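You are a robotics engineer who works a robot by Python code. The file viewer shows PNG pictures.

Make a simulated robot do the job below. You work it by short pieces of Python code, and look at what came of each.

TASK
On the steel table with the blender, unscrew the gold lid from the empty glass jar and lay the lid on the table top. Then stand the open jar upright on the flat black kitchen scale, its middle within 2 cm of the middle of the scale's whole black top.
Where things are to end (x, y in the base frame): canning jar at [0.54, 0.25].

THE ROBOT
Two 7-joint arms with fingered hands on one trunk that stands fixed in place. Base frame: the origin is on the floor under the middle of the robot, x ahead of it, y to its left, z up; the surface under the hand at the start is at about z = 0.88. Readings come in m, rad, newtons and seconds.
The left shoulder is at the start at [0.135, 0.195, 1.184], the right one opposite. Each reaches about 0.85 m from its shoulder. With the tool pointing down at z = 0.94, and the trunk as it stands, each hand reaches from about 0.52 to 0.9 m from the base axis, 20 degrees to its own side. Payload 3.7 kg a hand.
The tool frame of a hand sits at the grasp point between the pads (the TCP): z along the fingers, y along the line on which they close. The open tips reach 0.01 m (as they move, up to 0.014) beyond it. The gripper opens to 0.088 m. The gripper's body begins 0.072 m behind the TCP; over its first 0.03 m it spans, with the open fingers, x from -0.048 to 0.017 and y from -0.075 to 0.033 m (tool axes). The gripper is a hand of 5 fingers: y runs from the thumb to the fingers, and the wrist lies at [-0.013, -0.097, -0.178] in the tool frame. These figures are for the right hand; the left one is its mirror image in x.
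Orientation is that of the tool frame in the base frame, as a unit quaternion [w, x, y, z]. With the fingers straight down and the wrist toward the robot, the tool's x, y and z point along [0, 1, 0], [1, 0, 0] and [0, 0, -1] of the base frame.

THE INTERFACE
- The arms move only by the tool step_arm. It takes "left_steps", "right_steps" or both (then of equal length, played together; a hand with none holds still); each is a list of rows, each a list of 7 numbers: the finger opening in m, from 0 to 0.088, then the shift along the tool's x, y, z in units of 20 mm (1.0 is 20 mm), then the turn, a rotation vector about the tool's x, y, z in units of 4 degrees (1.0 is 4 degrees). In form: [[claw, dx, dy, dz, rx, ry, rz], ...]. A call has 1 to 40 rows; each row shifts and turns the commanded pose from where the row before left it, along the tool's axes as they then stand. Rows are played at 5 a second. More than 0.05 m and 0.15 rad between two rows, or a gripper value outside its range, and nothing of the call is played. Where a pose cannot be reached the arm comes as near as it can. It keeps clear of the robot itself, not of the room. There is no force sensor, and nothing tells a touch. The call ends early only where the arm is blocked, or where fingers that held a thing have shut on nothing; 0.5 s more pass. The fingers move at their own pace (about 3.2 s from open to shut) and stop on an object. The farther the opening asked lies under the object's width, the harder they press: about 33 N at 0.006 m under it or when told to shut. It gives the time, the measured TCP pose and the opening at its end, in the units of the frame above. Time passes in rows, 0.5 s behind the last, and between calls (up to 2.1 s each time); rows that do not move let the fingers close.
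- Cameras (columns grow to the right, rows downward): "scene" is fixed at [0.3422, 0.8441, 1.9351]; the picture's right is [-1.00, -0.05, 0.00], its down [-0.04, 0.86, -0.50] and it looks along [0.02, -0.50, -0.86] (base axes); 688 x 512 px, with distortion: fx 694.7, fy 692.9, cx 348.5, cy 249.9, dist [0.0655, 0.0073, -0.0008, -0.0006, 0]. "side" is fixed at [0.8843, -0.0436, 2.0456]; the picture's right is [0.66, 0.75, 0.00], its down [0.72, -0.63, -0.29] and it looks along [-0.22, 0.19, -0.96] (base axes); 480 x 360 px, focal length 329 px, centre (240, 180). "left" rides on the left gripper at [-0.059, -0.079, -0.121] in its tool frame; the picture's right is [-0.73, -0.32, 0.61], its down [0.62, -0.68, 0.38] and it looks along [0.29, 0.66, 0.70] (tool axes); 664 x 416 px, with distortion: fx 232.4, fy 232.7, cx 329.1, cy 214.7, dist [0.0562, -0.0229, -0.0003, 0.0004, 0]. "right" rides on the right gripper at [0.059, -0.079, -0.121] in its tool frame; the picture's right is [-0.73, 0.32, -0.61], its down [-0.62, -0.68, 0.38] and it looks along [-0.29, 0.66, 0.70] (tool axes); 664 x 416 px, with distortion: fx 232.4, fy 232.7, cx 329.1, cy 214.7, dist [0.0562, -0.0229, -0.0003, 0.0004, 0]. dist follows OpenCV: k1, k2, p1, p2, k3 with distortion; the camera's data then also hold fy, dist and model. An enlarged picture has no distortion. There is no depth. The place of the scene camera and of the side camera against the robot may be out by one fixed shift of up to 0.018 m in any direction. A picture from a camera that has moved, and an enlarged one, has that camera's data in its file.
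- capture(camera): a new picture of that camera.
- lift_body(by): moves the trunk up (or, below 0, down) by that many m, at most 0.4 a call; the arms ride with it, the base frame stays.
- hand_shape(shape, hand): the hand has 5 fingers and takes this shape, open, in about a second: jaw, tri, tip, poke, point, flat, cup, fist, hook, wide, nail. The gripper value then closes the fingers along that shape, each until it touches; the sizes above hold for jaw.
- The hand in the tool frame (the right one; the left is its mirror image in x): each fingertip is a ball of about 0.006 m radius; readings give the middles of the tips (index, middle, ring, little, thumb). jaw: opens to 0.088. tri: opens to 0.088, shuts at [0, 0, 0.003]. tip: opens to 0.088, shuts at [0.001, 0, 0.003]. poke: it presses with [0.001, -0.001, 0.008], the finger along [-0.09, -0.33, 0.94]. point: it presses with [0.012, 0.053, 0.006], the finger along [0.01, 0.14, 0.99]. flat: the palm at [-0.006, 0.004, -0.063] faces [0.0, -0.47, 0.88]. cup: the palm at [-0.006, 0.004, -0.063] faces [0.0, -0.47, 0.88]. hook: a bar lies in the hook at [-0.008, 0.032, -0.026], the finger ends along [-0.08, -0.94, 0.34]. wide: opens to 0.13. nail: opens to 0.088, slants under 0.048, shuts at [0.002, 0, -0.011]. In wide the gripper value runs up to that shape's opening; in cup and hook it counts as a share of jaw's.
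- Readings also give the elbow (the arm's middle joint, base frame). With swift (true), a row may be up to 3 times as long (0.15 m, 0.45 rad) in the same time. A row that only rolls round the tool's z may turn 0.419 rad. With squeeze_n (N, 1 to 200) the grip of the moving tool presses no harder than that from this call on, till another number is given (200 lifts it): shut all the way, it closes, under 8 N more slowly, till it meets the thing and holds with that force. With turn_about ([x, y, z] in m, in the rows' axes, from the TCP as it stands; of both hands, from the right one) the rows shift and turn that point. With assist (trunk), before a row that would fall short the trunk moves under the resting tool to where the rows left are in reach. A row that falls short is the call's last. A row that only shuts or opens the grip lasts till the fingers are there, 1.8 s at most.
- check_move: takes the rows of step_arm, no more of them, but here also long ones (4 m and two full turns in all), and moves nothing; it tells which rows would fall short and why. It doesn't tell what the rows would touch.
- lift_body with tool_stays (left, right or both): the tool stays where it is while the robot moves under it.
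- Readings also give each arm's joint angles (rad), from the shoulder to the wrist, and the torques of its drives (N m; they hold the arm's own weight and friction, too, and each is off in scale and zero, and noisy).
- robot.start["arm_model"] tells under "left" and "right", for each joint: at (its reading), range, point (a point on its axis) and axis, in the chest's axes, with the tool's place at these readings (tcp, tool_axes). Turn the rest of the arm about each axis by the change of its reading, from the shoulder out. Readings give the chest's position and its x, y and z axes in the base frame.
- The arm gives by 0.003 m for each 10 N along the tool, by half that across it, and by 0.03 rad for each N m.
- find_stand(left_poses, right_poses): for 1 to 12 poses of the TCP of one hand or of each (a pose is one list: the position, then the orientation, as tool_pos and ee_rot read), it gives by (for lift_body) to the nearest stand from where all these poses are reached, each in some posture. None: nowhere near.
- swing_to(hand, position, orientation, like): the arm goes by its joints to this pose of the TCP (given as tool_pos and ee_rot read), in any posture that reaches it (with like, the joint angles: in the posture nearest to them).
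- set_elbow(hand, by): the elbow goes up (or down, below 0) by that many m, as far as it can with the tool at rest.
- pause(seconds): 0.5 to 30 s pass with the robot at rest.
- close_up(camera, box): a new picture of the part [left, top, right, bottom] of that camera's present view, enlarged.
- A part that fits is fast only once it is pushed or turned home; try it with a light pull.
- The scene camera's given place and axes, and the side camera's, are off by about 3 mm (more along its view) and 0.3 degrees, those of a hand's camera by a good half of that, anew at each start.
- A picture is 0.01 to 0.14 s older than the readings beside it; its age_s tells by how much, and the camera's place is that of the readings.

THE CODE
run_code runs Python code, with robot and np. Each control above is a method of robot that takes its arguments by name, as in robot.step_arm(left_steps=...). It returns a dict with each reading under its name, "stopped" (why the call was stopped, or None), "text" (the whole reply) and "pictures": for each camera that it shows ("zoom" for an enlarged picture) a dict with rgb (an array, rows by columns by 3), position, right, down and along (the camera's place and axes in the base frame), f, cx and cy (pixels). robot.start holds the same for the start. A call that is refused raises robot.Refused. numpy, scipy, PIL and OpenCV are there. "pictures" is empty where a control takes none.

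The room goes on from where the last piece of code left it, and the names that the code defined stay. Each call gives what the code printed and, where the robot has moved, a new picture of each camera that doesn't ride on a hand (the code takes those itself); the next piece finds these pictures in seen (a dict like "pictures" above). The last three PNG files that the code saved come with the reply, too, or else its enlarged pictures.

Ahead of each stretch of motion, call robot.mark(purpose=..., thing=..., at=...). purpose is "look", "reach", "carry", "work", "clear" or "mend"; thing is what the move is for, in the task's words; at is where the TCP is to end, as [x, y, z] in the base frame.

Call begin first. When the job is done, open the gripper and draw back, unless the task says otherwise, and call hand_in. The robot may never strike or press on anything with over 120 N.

Request:
begin()

```text
The code runs in /workdir/runs/start0.
clock: 0.0
left_tool_pos: [0.3435, 0.4739, 1.165]
left_ee_rot: [0.0, 0.707, 0.707, 0.001]
left_width: 0.0875
left_shape: jaw
left_fingertips: [[-0.0044, 0.0486, 0.0013], [0.0085, 0.0501, 0.003], [0.0233, 0.05, -0.0005], [0.0358, 0.0485, -0.0157], [0.0001, -0.0502, 0.0007]]
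left_joint angles: [-0.075, 1.124, 1.41, 2.18, 1.576, -1.991, 0.183]
left_joint torques: [2.56, 14.07, 3.95, -0.36, 0.0, 0.51, -0.06]
left_elbow: [0.0965, 0.5074, 1.0737]
right_tool_pos: [0.5186, 0.0492, 1.124]
right_ee_rot: [-0.001, 0.707, 0.707, -0.001]
right_width: 0.0879
right_shape: jaw
right_fingertips: [[0.0043, 0.0497, 0.0012], [-0.009, 0.0506, 0.0023], [-0.0227, 0.0498, -0.0002], [-0.0359, 0.0482, -0.0159], [0.0001, -0.0494, 0.0008]]
right_joint angles: [2.11, 0.312, -1.433, 2.039, -1.906, 1.745, -1.471]
right_joint torques: [9.84, 1.94, 7.37, -0.26, -0.84, -0.15, 0.07]
right_elbow: [0.4498, -0.2691, 1.2691]
trunk travel left (down, up): [-0.204, 0.211]
chest position: [0.1156, 0.0002, 1.1899]
chest axes: [[0.958, 0.0004, -0.2869], [-0.0004, 1.0, 0.0], [0.2869, 0.0001, 0.958]]
at 0 s; pictures: scene, side
```

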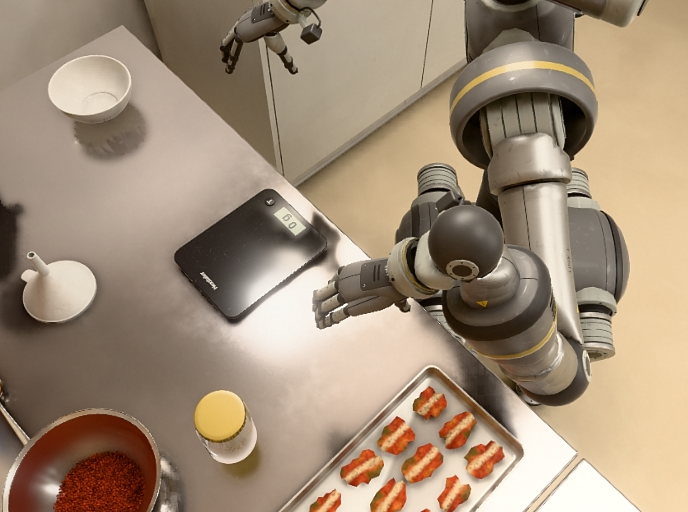

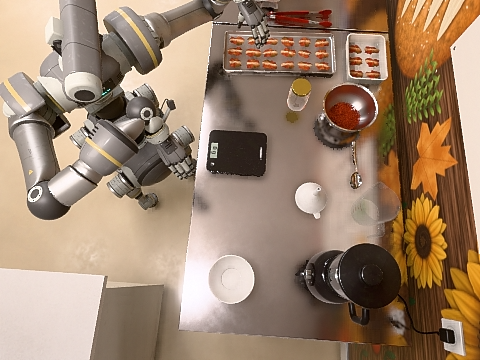

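```python
import numpy as np, cv2
from PIL import Image
print(robot.start.keys())
print(robot.start['arm_model'])
for k,v in robot.start['pictures'].items():
    print(k,{a:b for a,b in v.items() if a!='rgb'})
def save(p,name):
    Image.fromarray(np.asarray(p['rgb']).astype(np.uint8)).save(name)
z1=robot.close_up(camera='scene',box=[165,370,290,480]); print(z1['text'])
z2=robot.close_up(camera='side',box=[265,65,335,130])
z3=robot.close_up(camera='scene',box=[160,175,345,335])
for n,z in (('a',z1),('b',z2),('c',z3)):
    p=z['pictures']['zoom']; print({a:b for a,b in p.items() if a!='rgb'}, p['rgb'].shape); save(p,n+'.png')
```

```text
dict_keys(['stopped', 'text', 'clock', 'left_tool_pos', 'left_ee_rot', 'left_width', 'left_shape', 'left_fingertips', 'left_joint angles', 'left_joint torques', 'left_elbow', 'right_tool_pos', 'right_ee_rot', 'right_width', 'right_shape', 'right_fingertips', 'right_joint angles', 'right_joint torques', 'right_elbow', 'trunk travel left (down, up)', 'chest position', 'chest axes', 'pictures', 'arm_model'])
{'left': {'at': [-0.07453, 1.12347, 1.41092, 2.18044, 1.57621, -1.99125, 0.18309], 'range': [[-1.15192, 2.96706], [-0.40143, 2.56563], [-2.56563, 2.56563], [0.03491, 2.51327], [-2.86234, 2.86234], [-2.00713, 2.00713], [-3.00197, 3.00197]], 'point': [[0.02, 0.125, 0.0], [0.02, 0.195, 0.0], [0.0168, 0.285, -0.0431], [0.016, 0.5079, -0.1173], [0.0391, 0.5211, -0.018], [0.0815, 0.4864, 0.1836], [0.1258, 0.4864, 0.151]], 'axis': [[0.0, -1.0, 0.0], [0.9972, 0.0, -0.0745], [0.0322, -0.9016, 0.4313], [0.9738, -0.0689, -0.2167], [-0.203, 0.1661, -0.965], [-0.1077, -0.9833, -0.1466], [-0.8057, -0.0001, 0.5924]], 'slides': [False, False, False, False, False, False, False], 'tcp': [0.2253, 0.4738, 0.0411], 'tool_axes': [[-0.0002, 1.0, -0.0001], [0.958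, 0.0002, 0.2869], [0.2869, 0.0, -0.958]]}, 'right': {'at': [2.11028, 0.31224, -1.43309, 2.03889, -1.9066, 1.7455, -1.47114], 'range': [[-1.15192, 2.96706], [-0.40143, 2.56563], [-2.56563, 2.56563], [0.03491, 2.51327], [-2.86234, 2.86234], [-2.00713, 2.00713], [-3.00197, 3.00197]], 'point': [[0.02, -0.125, 0.0], [0.02, -0.195, 0.0], [0.1015, -0.2257, 0.0488], [0.2975, -0.2689, 0.1709], [0.3024, -0.1681, 0.19], [0.261, 0.0366, 0.1951], [0.3053, 0.0366, 0.1625]], 'axis': [[0.0, -1.0, 0.0], [0.5136, 0.0, -0.858], [0.8165, -0.3072, 0.4888], [-0.5449, -0.1306, 0.8283], [-0.1983, 0.9799, 0.024], [-0.5896, -0.0997, -0.8015], [0.8055, 0.0002, -0.5926]], 'slides': [False, False, False, False, False, False, False], 'tcp': [0.4048, 0.0492, 0.0525], 'tool_axes': [[-0.0003, 1.0, -0.0001], [0.958, 0.0003, 0.2867], [0.2867, 0.0, -0.958]]}}
scene {'position': array([0.3422, 0.8441, 1.9351]), 'right': array([-0.9988, -0.0495,  0.    ]), 'down': array([-0.0428,  0.8632, -0.5031]), 'along': array([ 0.0249, -0.5025, -0.8642]), 'f': 694.7, 'cx': 348.5, 'cy': 249.9, 'fy': 692.9, 'dist': array([ 0.0655,  0.0073, -0.0008, -0.0006,  0.    ]), 'model': 'radial', 'age_s': 0.054}
right {'position': array([0.4395, 0.1072, 1.2456]), 'right': array([ 0.324 , -0.7264,  0.6061]), 'down': array([-0.6816, -0.6235, -0.3829]), 'along': array([ 0.6561, -0.2891, -0.6972]), 'f': 232.4, 'cx': 329.1, 'cy': 214.7, 'fy': 232.7, 'dist': array([ 0.0562, -0.0229, -0.0003,  0.0004,  0.    ]), 'model': 'radial', 'age_s': 0.02}
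left {'position': array([0.2646, 0.4168, 1.2855]), 'right': array([-0.3225, -0.7265, -0.6068]), 'down': array([-0.6823,  0.6227, -0.383 ]), 'along': array([ 0.6562,  0.2905, -0.6965]), 'f': 232.4, 'cx': 329.1, 'cy': 214.7, 'fy': 232.7, 'dist': array([ 0.0562, -0.0229, -0.0003,  0.0004,  0.    ]), 'model': 'radial', 'age_s': 0.035}
side {'position': array([ 0.8843, -0.0436,  2.0456]), 'right': array([0.6584, 0.7527, 0.    ]), 'down': array([ 0.7205, -0.6303, -0.2891]), 'along': array([-0.2176,  0.1904, -0.9573]), 'f': 328.6, 'cx': 240.0, 'cy': 180.0, 'age_s': 0.053}
4.66 times; it has an f, cx and cy of its own
{'position': array([0.3422, 0.8441, 1.9351]), 'right': array([-0.9988, -0.0495,  0.    ]), 'down': array([-0.0428,  0.8632, -0.5031]), 'along': array([ 0.0249, -0.5025, -0.8642]), 'f': 3234.5, 'cx': 903.3, 'cy': -557.2, 'age_s': 0.054} (510, 688, 3)
{'position': array([ 0.8843, -0.0436,  2.0456]), 'right': array([0.6584, 0.7527, 0.    ]), 'down': array([ 0.7205, -0.6303, -0.2891]), 'along': array([-0.2176,  0.1904, -0.9573]), 'f': 1819.9, 'cx': -92.3, 'cy': 636.9, 'age_s': 0.053} (360, 480, 3)
{'position': array([0.3422, 0.8441, 1.9351]), 'right': array([-0.9988, -0.0495,  0.    ]), 'down': array([-0.0428,  0.8632, -0.5031]), 'along': array([ 0.0249, -0.5025, -0.8642]), 'f': 2208.3, 'cx': 647.4, 'cy': 238.4, 'age_s': 0.054} (510, 688, 3)
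at 0 s; pictures: a.png, b.png, c.png
```

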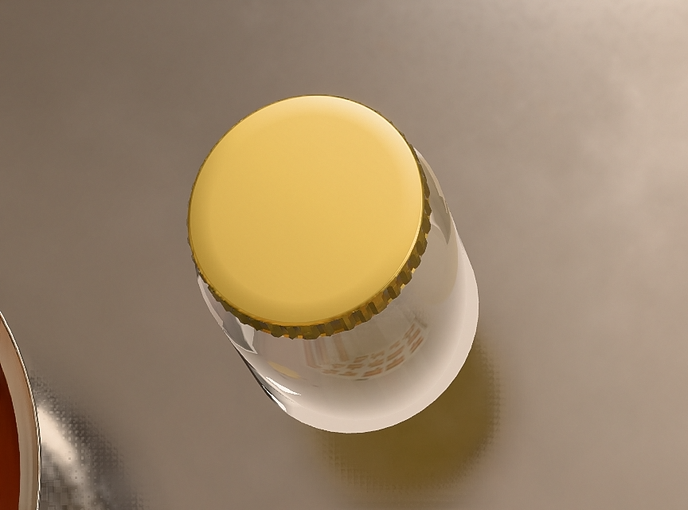

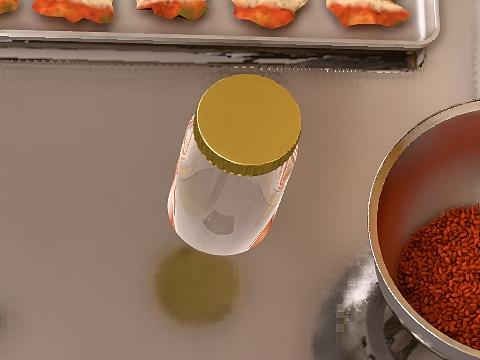

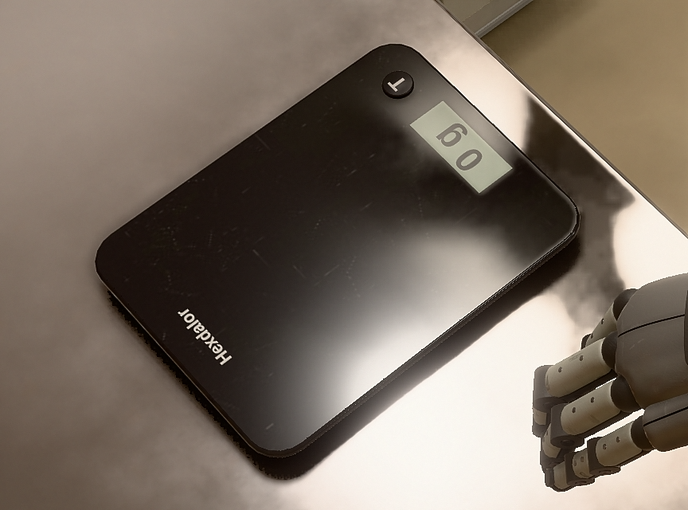

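```python
def ray(p,u,v):
    if 'dist' in p and p['dist'] is not None:
        K=np.array([[p['f'],0,p['cx']],[0,p.get('fy',p['f']),p['cy']],[0,0,1]])
        x,y=cv2.undistortPoints(np.array([[[u,v]]],float),K,np.array(p['dist']))[0,0]
    else:
        x=(u-p['cx'])/p['f'];y=(v-p['cy'])/p['f']
    d=np.array(p['along'])+x*np.array(p['right'])+y*np.array(p['down'])
    return np.array(p['position']),d/np.linalg.norm(d)
def onz(p,u,v,z):
    o,d=ray(p,u,v);return o+d*(z-o[2])/d[2]
def tri(*rs):
    A=np.zeros((3,3));b=np.zeros(3)
    for o,d in rs:
        M=np.eye(3)-np.outer(d,d);A+=M;b+=M@o
    x=np.linalg.solve(A,b)
    return x,[np.linalg.norm(np.cross(x-o,d)) for o,d in rs]
def proj(p,X):
    X=np.atleast_2d(X)-np.array(p['position'])
    c=np.stack([X@np.array(p['right']),X@np.array(p['down']),X@np.array(p['along'])],1)
    K=np.array([[p['f'],0,p['cx']],[0,p.get('fy',p['f']),p['cy']],[0,0,1]])
    d=np.array(p['dist']) if 'dist' in p else np.zeros(5)
    return cv2.projectPoints(c,np.zeros(3),np.zeros(3),K,d)[0][:,0]
np.set_printoptions(precision=4,suppress=True)
A=z1['pictures']['zoom'];B=z2['pictures']['zoom'];C=z3['pictures']['zoom']
print('lid',tri(ray(A,306,210),ray(B,249,119)))
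z4=robot.close_up(camera='side',box=[190,115,285,190]);D=z4['pictures']['zoom'];save(D,'d.png')
L=robot.capture(camera='left')['pictures']['left'];save(L,'l.png')
Rr=robot.capture(camera='right')['pictures']['right'];save(Rr,'r.png')
```

```text
lid (array([0.5292, 0.5683, 1.0002]), [np.float64(0.0027537894525411053), np.float64(0.002753789452541269)])
at 0 s; pictures: d.png, l.png, r.png
```

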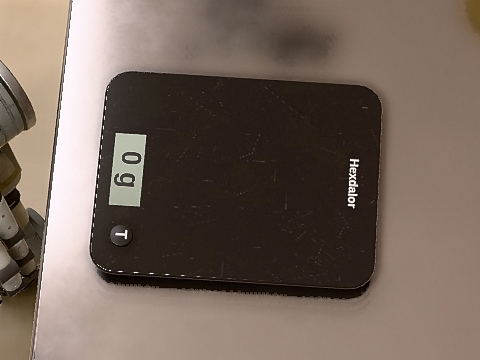

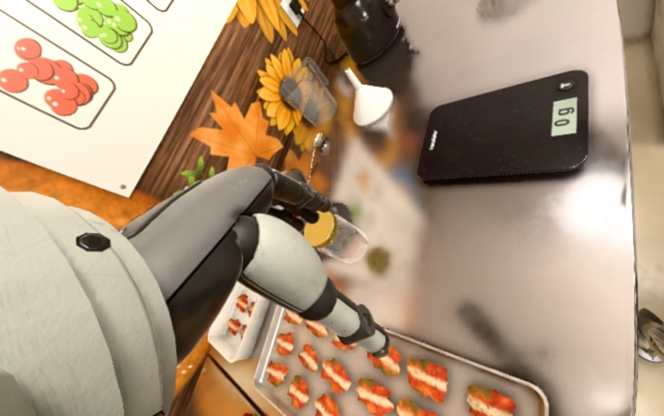

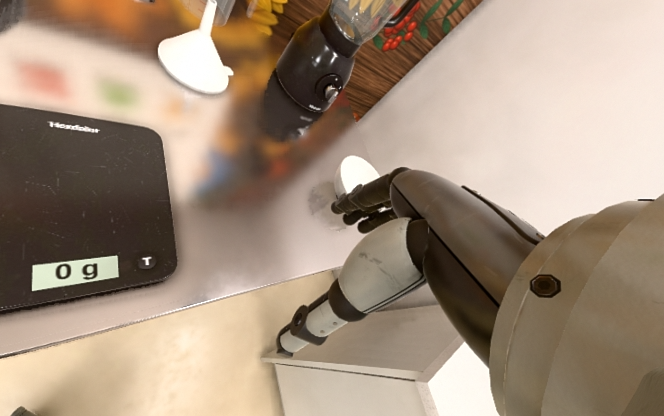

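```python
E=robot.close_up(camera='left',box=[400,55,610,195])['pictures']['zoom'];save(E,'e.png')
F=robot.close_up(camera='right',box=[0,95,280,320])['pictures']['zoom'];save(F,'f.png')
G=robot.close_up(camera='left',box=[280,200,400,280])['pictures']['zoom'];save(G,'g.png')
for p in (D,E,F,G): print({a:b for a,b in p.items() if a!='rgb'}, p['rgb'].shape)
```

```text
{'position': array([ 0.8843, -0.0436,  2.0456]), 'right': array([0.6584, 0.7527, 0.    ]), 'down': array([ 0.7205, -0.6303, -0.2891]), 'along': array([-0.2176,  0.1904, -0.9573]), 'f': 1577.2, 'cx': 252.0, 'cy': 312.0, 'age_s': 0.053} (360, 480, 3)
{'position': array([0.2646, 0.4168, 1.2855]), 'right': array([-0.3225, -0.7265, -0.6068]), 'down': array([-0.6823,  0.6227, -0.383 ]), 'along': array([ 0.6562,  0.2905, -0.6965]), 'f': 705.1, 'cx': -187.4, 'cy': 472.3, 'age_s': 0.035} (415, 664, 3)
{'position': array([0.4395, 0.1072, 1.2456]), 'right': array([ 0.324 , -0.7264,  0.6061]), 'down': array([-0.6816, -0.6235, -0.3829]), 'along': array([ 0.6561, -0.2891, -0.6972]), 'f': 434.4, 'cx': 681.5, 'cy': 220.6, 'age_s': 0.02} (415, 664, 3)
{'position': array([0.2646, 0.4168, 1.2855]), 'right': array([-0.3225, -0.7265, -0.6068]), 'down': array([-0.6823,  0.6227, -0.383 ]), 'along': array([ 0.6562,  0.2905, -0.6965]), 'f': 1211.2, 'cx': 275.6, 'cy': 76.6, 'age_s': 0.035} (415, 664, 3)
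at 0 s; pictures: e.png, f.png, g.png
```

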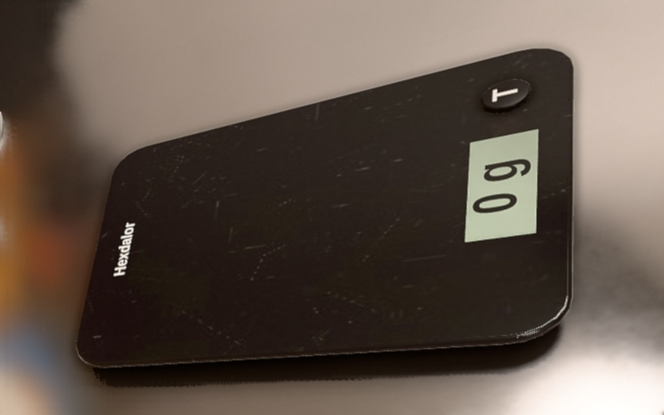

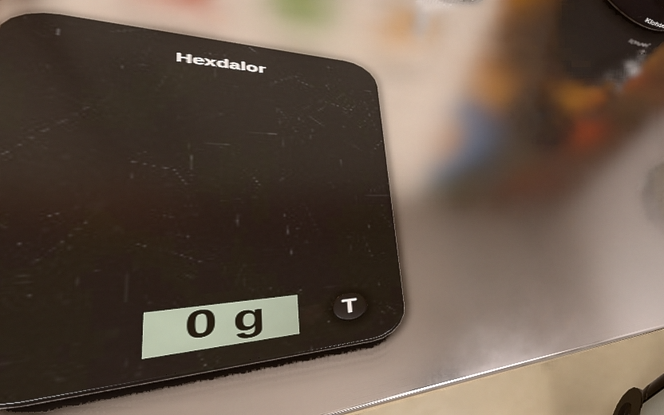

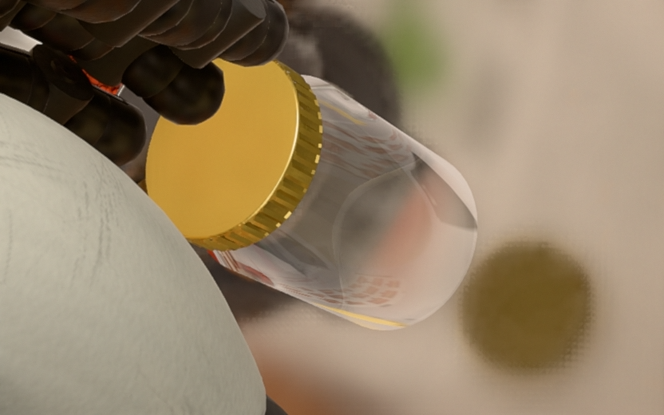

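```python
feat={'TL':dict(F=(143,312),E=(465,241),C=(479,194),D=(146,135)),
'TR':dict(F=(297,295),E=(471,142),C=(411,125),D=(141,206)),
'BR':dict(F=(299,333),E=(539,129),C=(443,101),D=(109,204)),
'BL':dict(F=(141,359),E=(536,234),C=(512,169),D=(114,133)),
'T':dict(F=(349,305),E=(505,94),C=(397,84),D=(121,235)),
'Hex':dict(F=(221,63),E=(124,249),C=(205,336),D=(354,183))}
cams=dict(C=C,D=D,E=E,F=F)
for k,f in feat.items():
    h,e1=tri(*[ray(cams[c],*f[c]) for c in 'EF'])
    s,e2=tri(*[ray(cams[c],*f[c]) for c in 'CD'])
    print(k,h,np.round(e1[0],4),s,np.round(e2[0],4),h-s)
    for c in 'CD': print('    ',c,h-onz(cams[c],*f[c],h[2]))
```

```text
TL [0.4643 0.2162 0.8976] 0.0005 [0.4631 0.2181 0.902 ] 0.0029 [ 0.0012 -0.0018 -0.0044]
     C [-0.0017 -0.001   0.    ]
     D [ 0.0054 -0.0015 -0.    ]
TR [0.5069 0.1733 0.897 ] 0.0004 [0.5056 0.1763 0.9031] 0.002 [ 0.0013 -0.003  -0.0061]
     C [-0.0013 -0.0003  0.    ]
     D [ 0.0051 -0.0033  0.    ]
BR [0.4899 0.1565 0.8969] 0.0007 [0.4887 0.159  0.9033] 0.0026 [ 0.0012 -0.0026 -0.0064]
     C [-0.0019 -0.      0.    ]
     D [ 0.0058 -0.0025  0.    ]
BL [0.447  0.1993 0.8963] 0.0005 [0.4459 0.2005 0.9018] 0.0035 [ 0.0011 -0.0012 -0.0056]
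     C [-0.0023  0.      0.    ]
     D [ 0.0065 -0.0008 -0.    ]
T [0.5162 0.1478 0.899 ] 0.0007 [0.5152 0.1497 0.9048] 0.003 [ 0.0011 -0.0019 -0.0059]
     C [-0.0024  0.0001  0.    ]
     D [ 0.0057 -0.0015 -0.    ]
Hex [0.6015 0.3121 0.8971] 0.0005 [0.6    0.3134 0.9026] 0.0025 [ 0.0015 -0.0014 -0.0055]
     C [-0.002   0.0001  0.    ]
     D [ 0.005  -0.0018  0.    ]
at 0 s; pictures: none, as the robot has not moved
```

```python
def shifted(p,s):
    q=dict(p);q['position']=np.array(p['position'])+np.array(s);return q
offS=np.array([-0.002,0.0,0.0]); offD=np.array([0.0055,-0.0019,0.0])
def rect(p,z,x0,x1,y0,y1,res=0.0005):
    xs=np.arange(x1,x0,-res);ys=np.arange(y1,y0,-res)
    X,Y=np.meshgrid(xs,ys,indexing='ij')
    uv=proj(p,np.stack([X.ravel(),Y.ravel(),np.full(X.size,z)],1)).reshape(X.shape+(2,)).astype(np.float32)
    return cv2.remap(np.asarray(p['rgb']).astype(np.uint8),uv[...,0],uv[...,1],cv2.INTER_LINEAR)
ims=[rect(p,0.897,0.38,0.70,0.09,0.41,0.0008) for p in (shifted(C,offS),shifted(D,offD),E,F)]
for im in ims:
    cv2.drawMarker(im,(200,200),(0,255,0),cv2.MARKER_CROSS,14,1)
Image.fromarray(np.vstack([np.hstack(ims[:2]),np.hstack(ims[2:])])).save('rect.png')
# scale edges
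for nm,p,pts in (('D',shifted(D,offD),[(150,72),(350,82),(380,120),(375,260),(340,287),(130,274),(92,235),(104,105)]),
                 ('C',shifted(C,offS),[(566,243),(306,445),(245,440),(108,288),(110,234),(360,54),(420,56),(566,196)])):
    P=np.array([onz(p,*q,0.897) for q in pts]); 
    d=P[1]-P[0]; d/=np.linalg.norm(d); n=np.array([-d[1],d[0],0]); 
    a=P@d;b=P@n
    ca=(a[2:4].mean()+a[6:8].mean())/2; cb=(b[0:2].mean()+b[4:6].mean())/2
    print(nm,np.degrees(np.arctan2(d[1],d[0])),a,b,ca*d+cb*n)
S0=robot.start['pictures']['side'];SC0=robot.start['pictures']['scene']
im=rect(shifted(S0,offD),0.878,0.1,1.0,-0.1,0.9,0.001)
for x in np.arange(0.1,1.0,0.1):
    r=int((1.0-x)/0.001); cv2.line(im,(0,r),(999,r),(0,255,0),1); cv2.putText(im,'x%.1f'%x,(2,r-2),0,0.5,(0,255,255),1)
for y in np.arange(-0.1,0.9,0.1):
    c=int((0.9-y)/0.001); cv2.line(im,(c,0),(c,999),(0,255,0),1); cv2.putText(im,'y%.1f'%y,(c+2,14),0,0.5,(0,255,255),1)
Image.fromarray(im).save('map.png')
```

```text
D 45.69290715735616 [0.478  0.6375 0.6624 0.6622 0.6362 0.4751 0.4433 0.4437] [-0.127  -0.127  -0.1584 -0.2753 -0.2985 -0.2969 -0.2669 -0.1575] [0.5381 0.2473 0.    ]
C 45.23720708606414 [0.466  0.6446 0.6661 0.666  0.6456 0.4705 0.446  0.4462] [-0.1211 -0.1211 -0.1446 -0.266  -0.2928 -0.2943 -0.2701 -0.1436] [0.5388 0.2488 0.    ]
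at 0 s; pictures: rect.png, map.png
```

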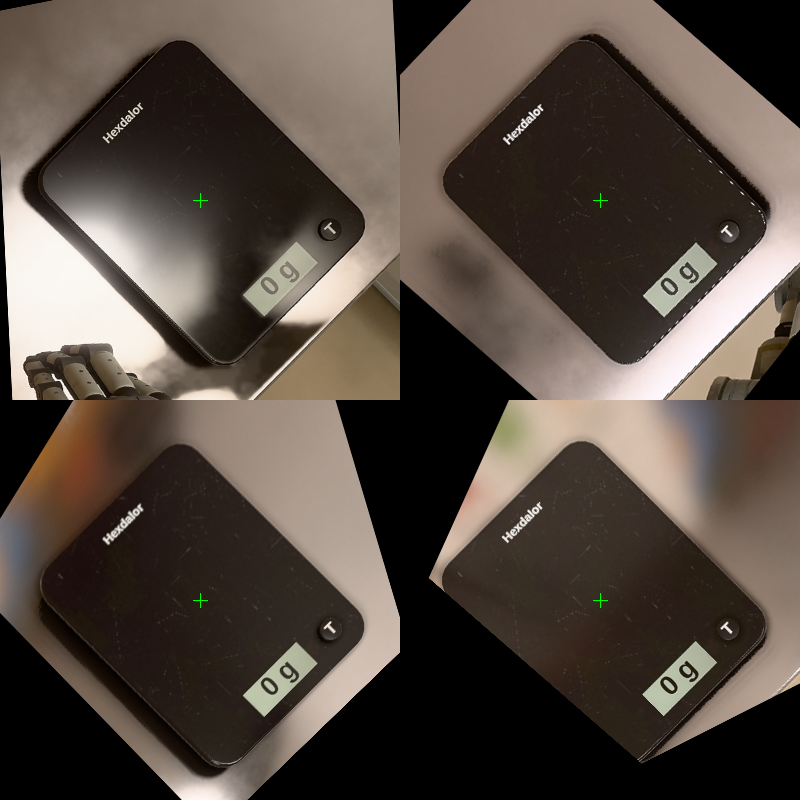

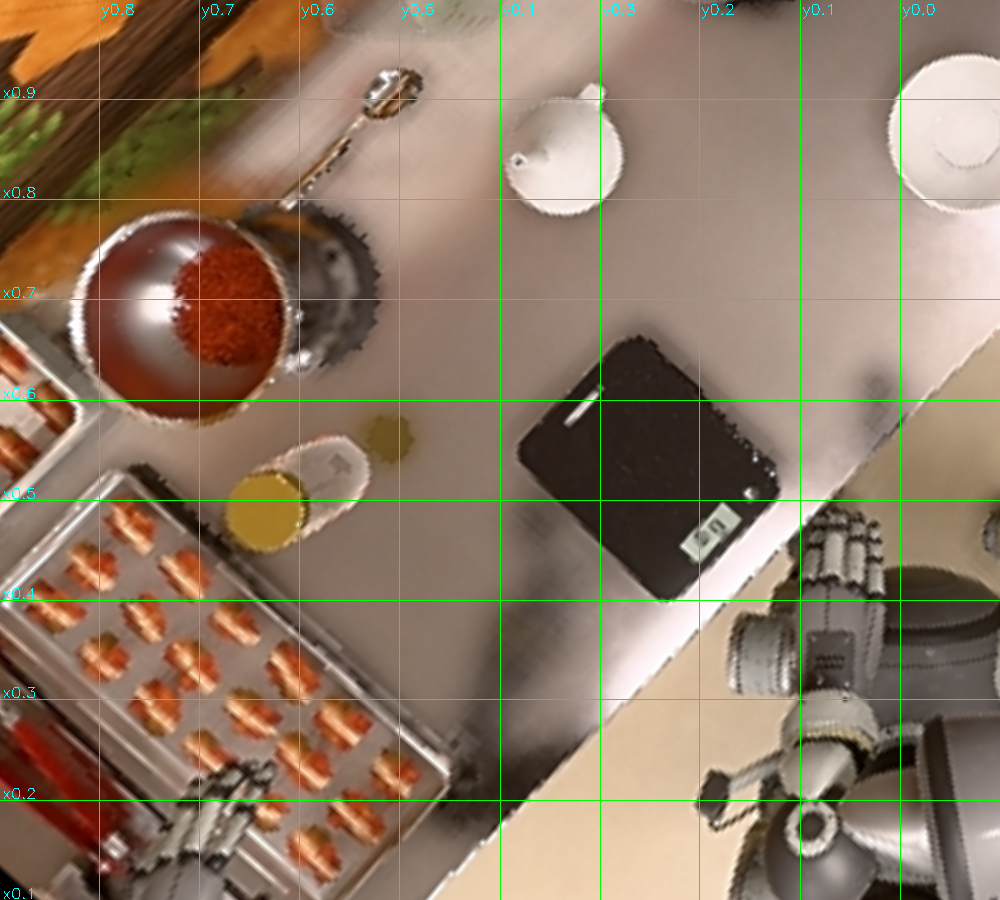

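```python
from scipy.optimize import least_squares
As,Bs=shifted(A,offS),shifted(B,offD)
lidpts=[(As,[(314,96),(190,215),(300,325),(423,200),(230,130),(390,125),(390,280),(220,295)]),
(Bs,[(246,74),(196,118),(250,165),(301,120)]),
(G,[(298,118),(146,175),(200,240),(270,197),(275,64)])]
def res(x):
    r=[]
    for p,pts in lidpts:
        for q in pts:
            r.append(np.linalg.norm(onz(p,*q,x[2])[:2]-x[:2])-x[3])
    return r
s=least_squares(res,[0.53,0.567,0.995,0.036]);print(s.x,np.round(s.fun,4))
jx,jy,jz,lr=s.x
def circ(c,z,r,n=90):
    t=np.linspace(0,2*np.pi,n);return np.stack([c[0]+r*np.cos(t),c[1]+r*np.sin(t),np.full(n,z)],1)
def overlay(p,cs,sc=1):
    im=cv2.resize(np.asarray(p['rgb']).astype(np.uint8),None,fx=sc,fy=sc).copy()
    for P,col in cs:
        for u in proj(p,P)*sc: cv2.circle(im,(int(round(u[0])),int(round(u[1]))),1,col,-1)
    return im
cs=[(circ((jx,jy),jz,lr),(0,255,0)),(circ((jx,jy),jz-0.015,lr+0.001),(0,0,255)),(circ((jx,jy),0.885,0.04),(255,0,0)),(circ((jx,jy),0.96,0.04),(0,255,255))]
Image.fromarray(overlay(As,cs,1.5)).save('a.png');Image.fromarray(overlay(Bs,cs,2)).save('b.png');Image.fromarray(overlay(G,cs,1.5)).save('g.png')
```

```text
[0.5307 0.5678 0.9956 0.0343] [-0.     -0.0003  0.0003  0.0003  0.0001 -0.0002 -0.0001 -0.     -0.0003
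  0.0007  0.0003 -0.0001 -0.0003  0.0001  0.     -0.0004 -0.0003]
at 0 s; pictures: a.png, b.png, g.png
```

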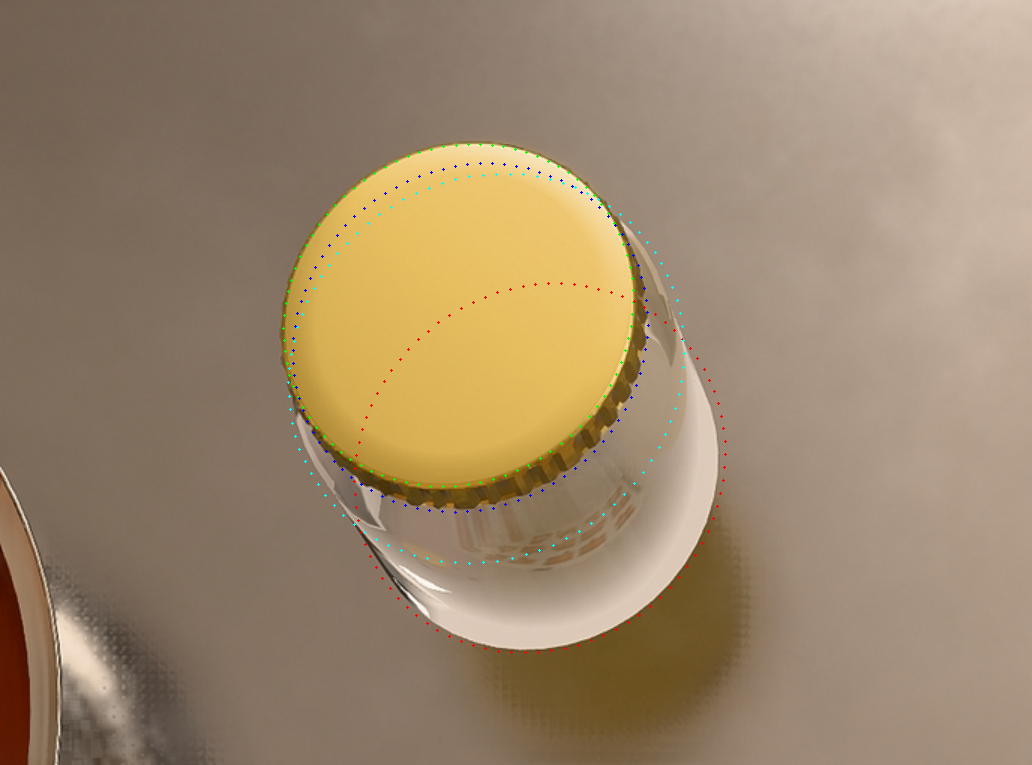

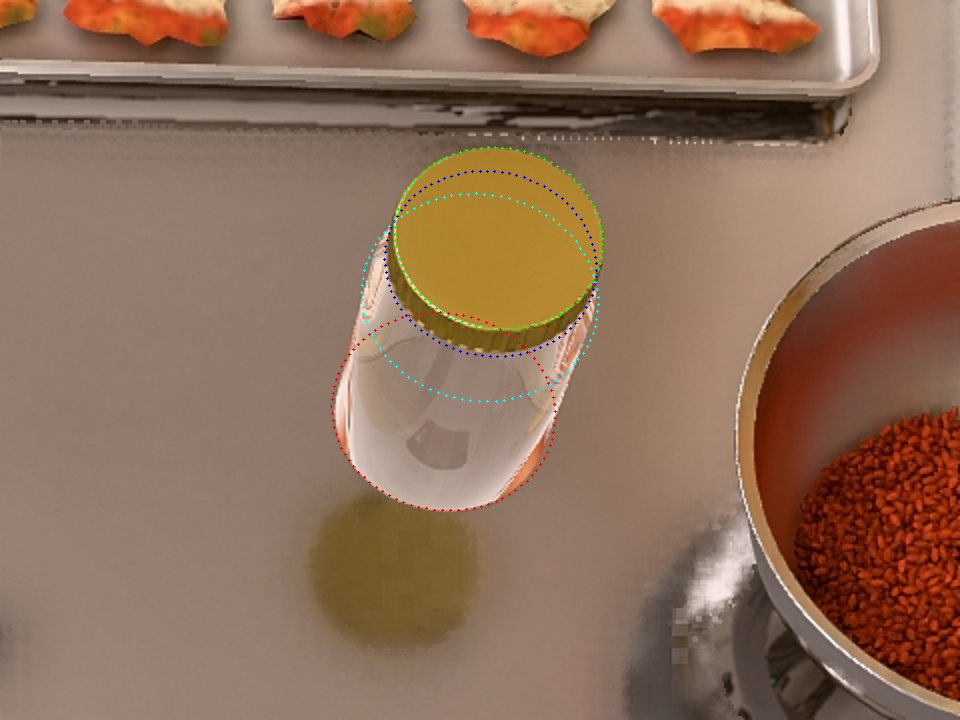

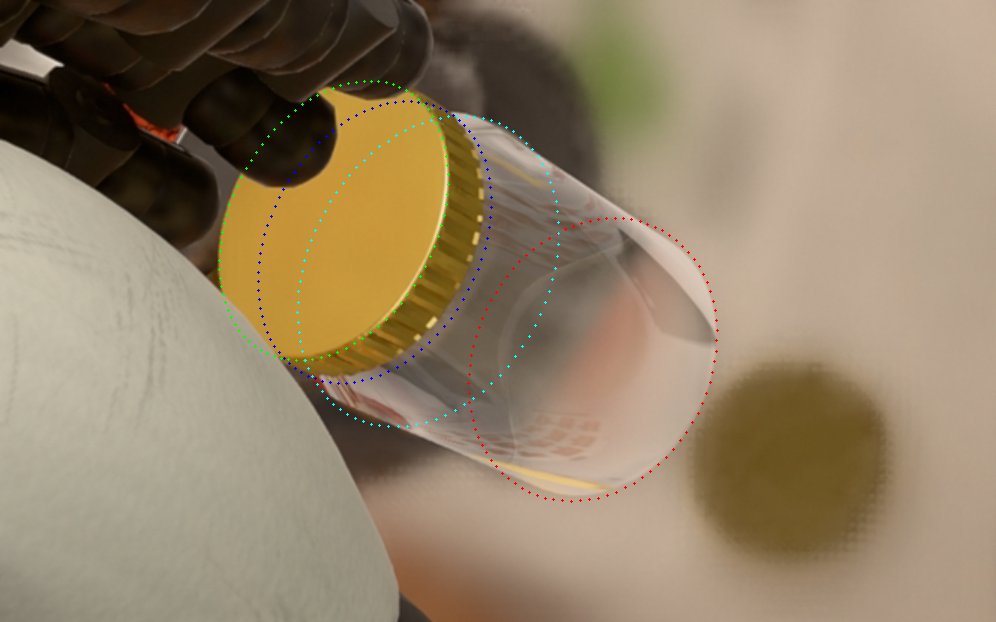

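```python
from scipy.spatial.transform import Rotation as Rot, Slerp
x,e=tri(ray(Bs,197.5,283),ray(G,527,305),ray(As,408,390));print('lid reflection',x,e,'table',(x[2]+jz-0.0065)/2)
# table edge seen by right cam, side cam, scene cam
for z in (0.872,0.876,0.88,0.884):
    pts=[onz(F,400,403,z),onz(F,660,330,z),onz(shifted(D,offD),72,2,z),onz(shifted(D,offD),32,358,z),onz(shifted(C,offS),437,0,z),onz(shifted(C,offS),687,235,z)]
    print(z,[round(p[0]+p[1],4) for p in pts],[round(p[0]-p[1],2) for p in pts])
def q2R(q): return Rot.from_quat([q[1],q[2],q[3],q[0]]).as_matrix()
def R2q(R):
    q=Rot.from_matrix(R).as_quat();return [q[3],q[0],q[1],q[2]]
def Rz(a): return Rot.from_euler('z',a,degrees=True).as_matrix()
Rdown=np.array([[0,1,0],[1,0,0],[0,0,-1.]]).T
def Rtop(yaw): return Rz(yaw)@Rdown
def Rside(az,tilt,hand='left'):
    t=np.radians(tilt);z=np.array([np.cos(t),0,-np.sin(t)]);y=np.array([0,1.,0]) if hand=='left' else np.array([0,-1.,0])
    return Rz(az)@np.stack([np.cross(y,z),y,z],1)
def rows_from(p0,R0,poses):
    rows=[];p,R=np.array(p0,float),R0
    for p1,R1,w in poses:
        d=R.T@(np.array(p1)-p)/0.02; r=np.degrees(Rot.from_matrix(R.T@R1).as_rotvec())/4
        rows.append([float(w)]+[float(a) for a in d]+[float(a) for a in r]);p,R=np.array(p1,float),R1
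    return rows
st=robot.start
def pose(r,h): return np.array(r[h+'_tool_pos']),q2R(r[h+'_ee_rot'])
print(robot.find_stand(right_poses=[[jx,jy,0.945]+R2q(Rside(90,15,'right'))])['text'])
print(robot.find_stand(right_poses=[[jx,jy,0.993]+R2q(Rtop(60))])['text'])
pL,RL=pose(st,'left');pR,RR=pose(st,'right')
r=robot.check_move(left_steps=rows_from(pL,RL,[([jx-0.1,jy,0.97],Rside(0,15),0.088),([jx,jy,0.945],Rside(0,15),0.088),([0.5385,0.248,0.98],Rside(-55,15),0.088)]))
print(r)
```

```text
lid reflection [0.531  0.5658 0.7697] [np.float64(0.0016579215414520598), np.float64(0.0010110218417792487), np.float64(0.0007514973707444041)] table 0.8793986217612085
0.872 [np.float64(0.5705), np.float64(0.5731), np.float64(0.5759), np.float64(0.5752), np.float64(0.5722), np.float64(0.5715)] [np.float64(0.4), np.float64(0.73), np.float64(0.07), np.float64(0.5), np.float64(0.44), np.float64(0.13)]
0.876 [np.float64(0.5703), np.float64(0.5728), np.float64(0.5768), np.float64(0.5762), np.float64(0.5745), np.float64(0.5739)] [np.float64(0.4), np.float64(0.73), np.float64(0.07), np.float64(0.5), np.float64(0.43), np.float64(0.12)]
0.88 [np.float64(0.57), np.float64(0.5726), np.float64(0.5777), np.float64(0.5771), np.float64(0.5768), np.float64(0.5762)] [np.float64(0.4), np.float64(0.72), np.float64(0.08), np.float64(0.51), np.float64(0.43), np.float64(0.12)]
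0.884 [np.float64(0.5698), np.float64(0.5723), np.float64(0.5786), np.float64(0.578), np.float64(0.5791), np.float64(0.5785)] [np.float64(0.4), np.float64(0.72), np.float64(0.08), np.float64(0.51), np.float64(0.42), np.float64(0.12)]
by: None
by: None
{'stopped': None, 'text': 'every row is in reach\nleft fingertips at the last pose, as now bent (base frame): [[0.58, 0.273, 0.984], [0.58, 0.276, 0.97], [0.576, 0.281, 0.957], [0.564, 0.295, 0.949], [0.498, 0.218, 0.979]]', 'every row is in reach': '', 'left fingertips at the last pose, as now bent (base frame)': [[0.58, 0.273, 0.984], [0.58, 0.276, 0.97], [0.576, 0.281, 0.957], [0.564, 0.295, 0.949], [0.498, 0.218, 0.979]], 'pictures': {}}
at 0 s; pictures: scene, side
```

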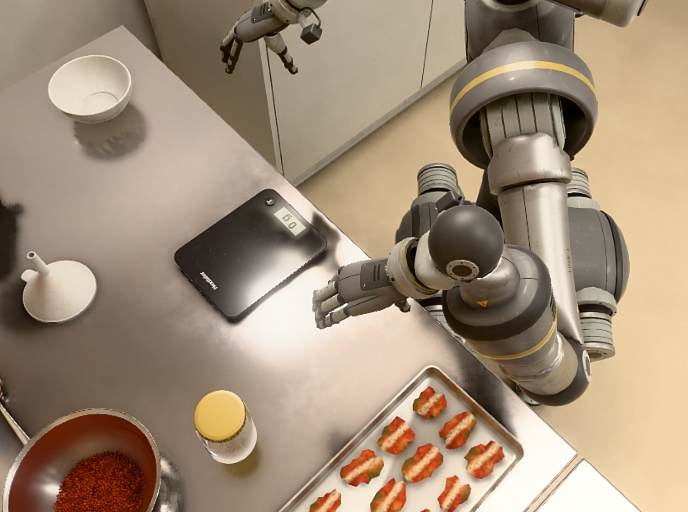

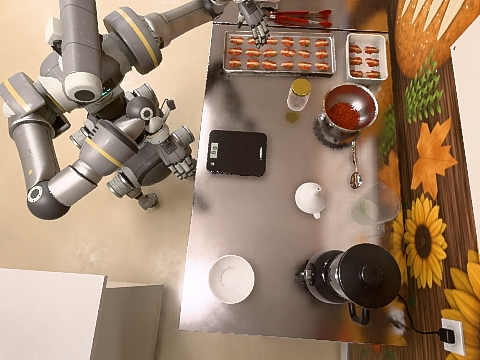

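```python
AM=st['arm_model']
def fk(h,q,rd=None):
    rd=rd or st
    m=AM[h];R=np.eye(3);t=np.zeros(3);pts=[];axs=[]
    for i in range(7):
        p=np.array(m['point'][i]);a=np.array(m['axis'][i]);a=a/np.linalg.norm(a)
        pts.append(R@p+t);axs.append(R@a)
        Ri=Rot.from_rotvec(a*(q[i]-m['at'][i])).as_matrix()
        t=R@(p-Ri@p)+t;R=R@Ri
    Cx=np.array(rd['chest axes']).T;c=np.array(rd['chest position'])
    return Cx@(R@np.array(m['tcp'])+t)+c, Cx@R@np.array(m['tool_axes']).T, (Cx@np.array(pts).T).T+c,(Cx@np.array(axs).T).T
print(fk('left',st['left_joint angles'])[0::2]); print(fk('right',st['right_joint angles'])[0::2])
for P in ([0.42,0.37,0.993],[0.37,0.33,0.993],[0.5385,0.248,1.045],[0.5,0.21,1.045],[0.46,0.18,1.045]):
    for sgn in (1,-1):
        yaws=[40+sgn*10*i for i in range(0,22)]
        r=robot.check_move(right_steps=rows_from(pR,RR,[(P,Rtop(y),0.088) for y in yaws]))
        print(P,sgn,r['text'][:330].replace('\n',' | '))
```

```text
(array([0.3432, 0.4741, 1.1645]), array([[0.1347, 0.1252, 1.1842],
       [0.1347, 0.1952, 1.1842],
       [0.1192, 0.2852, 1.1438],
       [0.0971, 0.5082, 1.0731],
       [0.1478, 0.5214, 1.1615],
       [0.2465, 0.4867, 1.3424],
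       [0.2796, 0.4867, 1.2984]]))
(array([0.5182, 0.0498, 1.1239]), array([[ 0.1348, -0.1248,  1.1842],
       [ 0.1348, -0.1948,  1.1842],
       [ 0.2269, -0.2254,  1.2075],
       [ 0.4498, -0.2685,  1.2682],
       [ 0.4599, -0.1677,  1.2851],
       [ 0.4215,  0.037 ,  1.3018],
       [ 0.4546,  0.037 ,  1.2579]]))
[0.42, 0.37, 0.993] 1 right hand would fall short: row 1, 2, 3, 4, 7, 8, 9, 10, 11, 12, 13, 14, 15, 16, 17, 18, 19, 20, 21, 22 (row 1: joint 2 at its end (1 is at the shoulder); short by 0.042 m and 0.087 rad; no clear posture reaches the last pose from here; with assist the robot looks for a place from which the rows are in reach) | right fingertips a
[0.42, 0.37, 0.993] -1 right hand would fall short: row 1, 2, 3, 4, 5, 6, 7, 8, 9, 10, 11, 12, 13, 14, 15, 16, 17, 18, 19, 20, 21, 22 (row 1: joint 2 at its end (1 is at the shoulder); short by 0.042 m and 0.087 rad; no clear posture reaches the last pose from here; with assist the robot looks for a place from which the rows are in reach) | right finger
[0.37, 0.33, 0.993] 1 right hand would fall short: row 1, 2, 8, 9, 10, 11, 12, 13, 14, 15, 16, 17, 18, 19, 20, 21, 22 (row 1: joint 2 at its end (1 is at the shoulder); short by 0.014 m and 0.035 rad; no clear posture reaches the last pose from here; with assist the robot looks for a place from which the rows are in reach) | right fingertips at the las
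[0.37, 0.33, 0.993] -1 right hand would fall short: row 1, 2, 3, 4, 5, 6, 7, 8, 9, 10, 11, 12, 13, 14, 15, 16, 17, 18, 19, 20, 21, 22 (row 1: joint 2 at its end (1 is at the shoulder); short by 0.014 m and 0.035 rad; no clear posture reaches the last pose from here; it does with the tool turned by [0.524, 0.087, 0.0] rad about the base axes; with assi
[0.5385, 0.248, 1.045] 1 right hand would fall short: row 6, 7, 8, 9, 10, 11, 12, 13, 14, 15, 16, 17, 18, 19, 20, 21, 22 (row 6: joint 7 at its end (1 is at the shoulder); short by 0.0 m and 0.227 rad; no clear posture reaches the last pose from here; it does with the tool turned by [0.489, -0.175, 0.0] rad about the base axes; with assist the robot loo
[0.5385, 0.248, 1.045] -1 right hand would fall short: row 8, 9, 10, 11, 12, 13, 14, 15, 16, 17, 18, 19, 20, 21, 22 (row 8: joint 2 at its end (1 is at the shoulder); short by 0.002 m and 0.122 rad; no clear posture reaches the last pose from here; it does with the tool turned by [0.436, -0.297, 0.0] rad about the base axes; with assist the robot looks f
[0.5, 0.21, 1.045] 1 right hand would fall short: row 6, 7, 8, 9, 10, 11, 12, 13, 14, 15, 16, 17, 18, 19, 20, 21, 22 (row 6: joint 7 at its end (1 is at the shoulder); short by 0.0 m and 0.122 rad; no clear posture reaches the last pose from here; it does with the tool turned by [0.244, -0.087, 0.0] rad about the base axes; with assist the robot loo
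[0.5, 0.21, 1.045] -1 right hand would fall short: row 11, 12, 13, 14, 15, 16, 17, 18, 19, 20, 21, 22 (row 11: joint 2, 6 at its end (1 is at the shoulder); short by 0.002 m and 0.175 rad; the last pose is in reach with the trunk moved by -0.1 m; with assist the robot looks for a place from which the rows are in reach) | right fingertips at the last po
[0.46, 0.18, 1.045] 1 right hand would fall short: row 7, 8, 9, 10, 11, 12, 13, 14, 15, 16, 17, 18, 19, 20, 21, 22 (row 7: joint 7 at its end (1 is at the shoulder); short by 0.0 m and 0.192 rad; no clear posture reaches the last pose from here; it does with the tool turned by [0.244, -0.087, 0.0] rad about the base axes; with assist the robot looks 
[0.46, 0.18, 1.045] -1 right hand would fall short: row 13, 14, 15, 16, 17, 18, 19, 20, 21, 22 (row 13: the arm would meet the robot's body; short by 0.0 m and 0.209 rad; another posture of the arm reaches the last pose; with assist the robot looks for a place from which the rows are in reach) | right fingertips at the last pose, as now bent (base frame
at 0 s; pictures: scene, side
```

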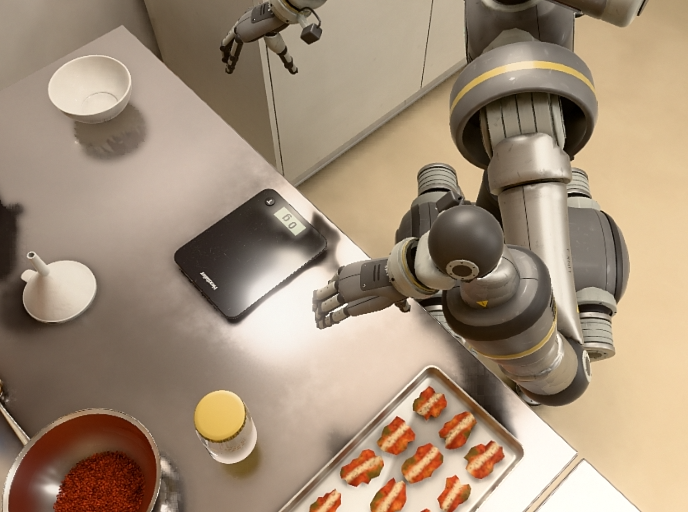

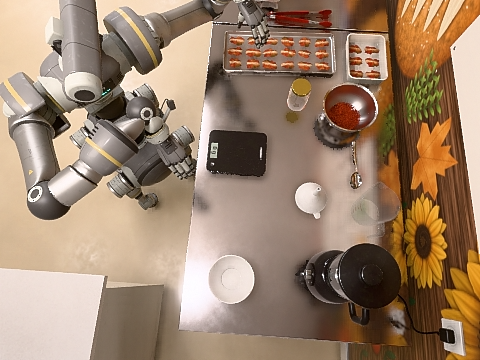

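```python
import re
def firstfail(r):
    t=r['text']
    if t.startswith('every row'): return None,''
    m=re.search(r'\(row (\d+): ([^;]*)',t); return int(m.group(1)),m.group(2)
def Rtilt(phi,psi):
    d=np.array([np.cos(np.radians(psi)),np.sin(np.radians(psi)),0]);return Rot.from_rotvec(np.cross([0,0,1],d)*np.radians(phi)).as_matrix()
def yawrange(P,T,y0=20):
    out=[]
    for sgn in (-1,1):
        yaws=[y0+sgn*10*i for i in range(0,34)]
        k,why=firstfail(robot.check_move(right_steps=rows_from(pR,RR,[(P,T@Rtop(y),0.088) for y in yaws])))
        out.append((yaws[-1] if k is None else (yaws[k-2] if k>1 else None),why[:28]))
    return out
for P in ([0.62,0.05,0.993],[0.53,0.12,1.04],[0.49,0.18,1.04]):
    for phi,psi in ((0,0),(20,-130),(35,-130),(35,-100),(35,-160)):
        if P[2]<1 and phi: continue
        print(P,phi,psi,yawrange(P,Rtilt(phi,psi)))
```

```text
[0.62, 0.05, 0.993] 0 0 [(-310, ''), (60, 'joint 7 at its end (1 is at ')]
[0.53, 0.12, 1.04] 0 0 [(-310, ''), (80, 'joint 7 at its end (1 is at ')]
[0.53, 0.12, 1.04] 20 -130 [(-310, ''), (170, 'joint 3, 5 at its end (1 is ')]
[0.53, 0.12, 1.04] 35 -130 [(-310, ''), (20, 'joint 5 at its end (1 is at ')]
[0.53, 0.12, 1.04] 35 -100 [(-310, ''), (180, 'joint 5, 7 at its end (1 is ')]
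[0.53, 0.12, 1.04] 35 -160 [(-300, 'joint 5, 7 at its end (1 is '), (30, 'joint 5 at its end (1 is at ')]
[0.49, 0.18, 1.04] 0 0 [(-70, 'the arm would meet the robot'), (80, 'joint 7 at its end (1 is at ')]
[0.49, 0.18, 1.04] 20 -130 [(-310, ''), (160, 'the arm would meet the robot')]
[0.49, 0.18, 1.04] 35 -130 [(-300, 'joint 5, 7 at its end (1 is '), (30, 'joint 5 at its end (1 is at ')]
[0.49, 0.18, 1.04] 35 -100 [(-310, ''), (190, 'joint 5, 7 at its end (1 is ')]
[0.49, 0.18, 1.04] 35 -160 [(-290, 'joint 5, 7 at its end (1 is '), (150, 'the arm would meet the robot')]
at 0 s; pictures: scene, side
```

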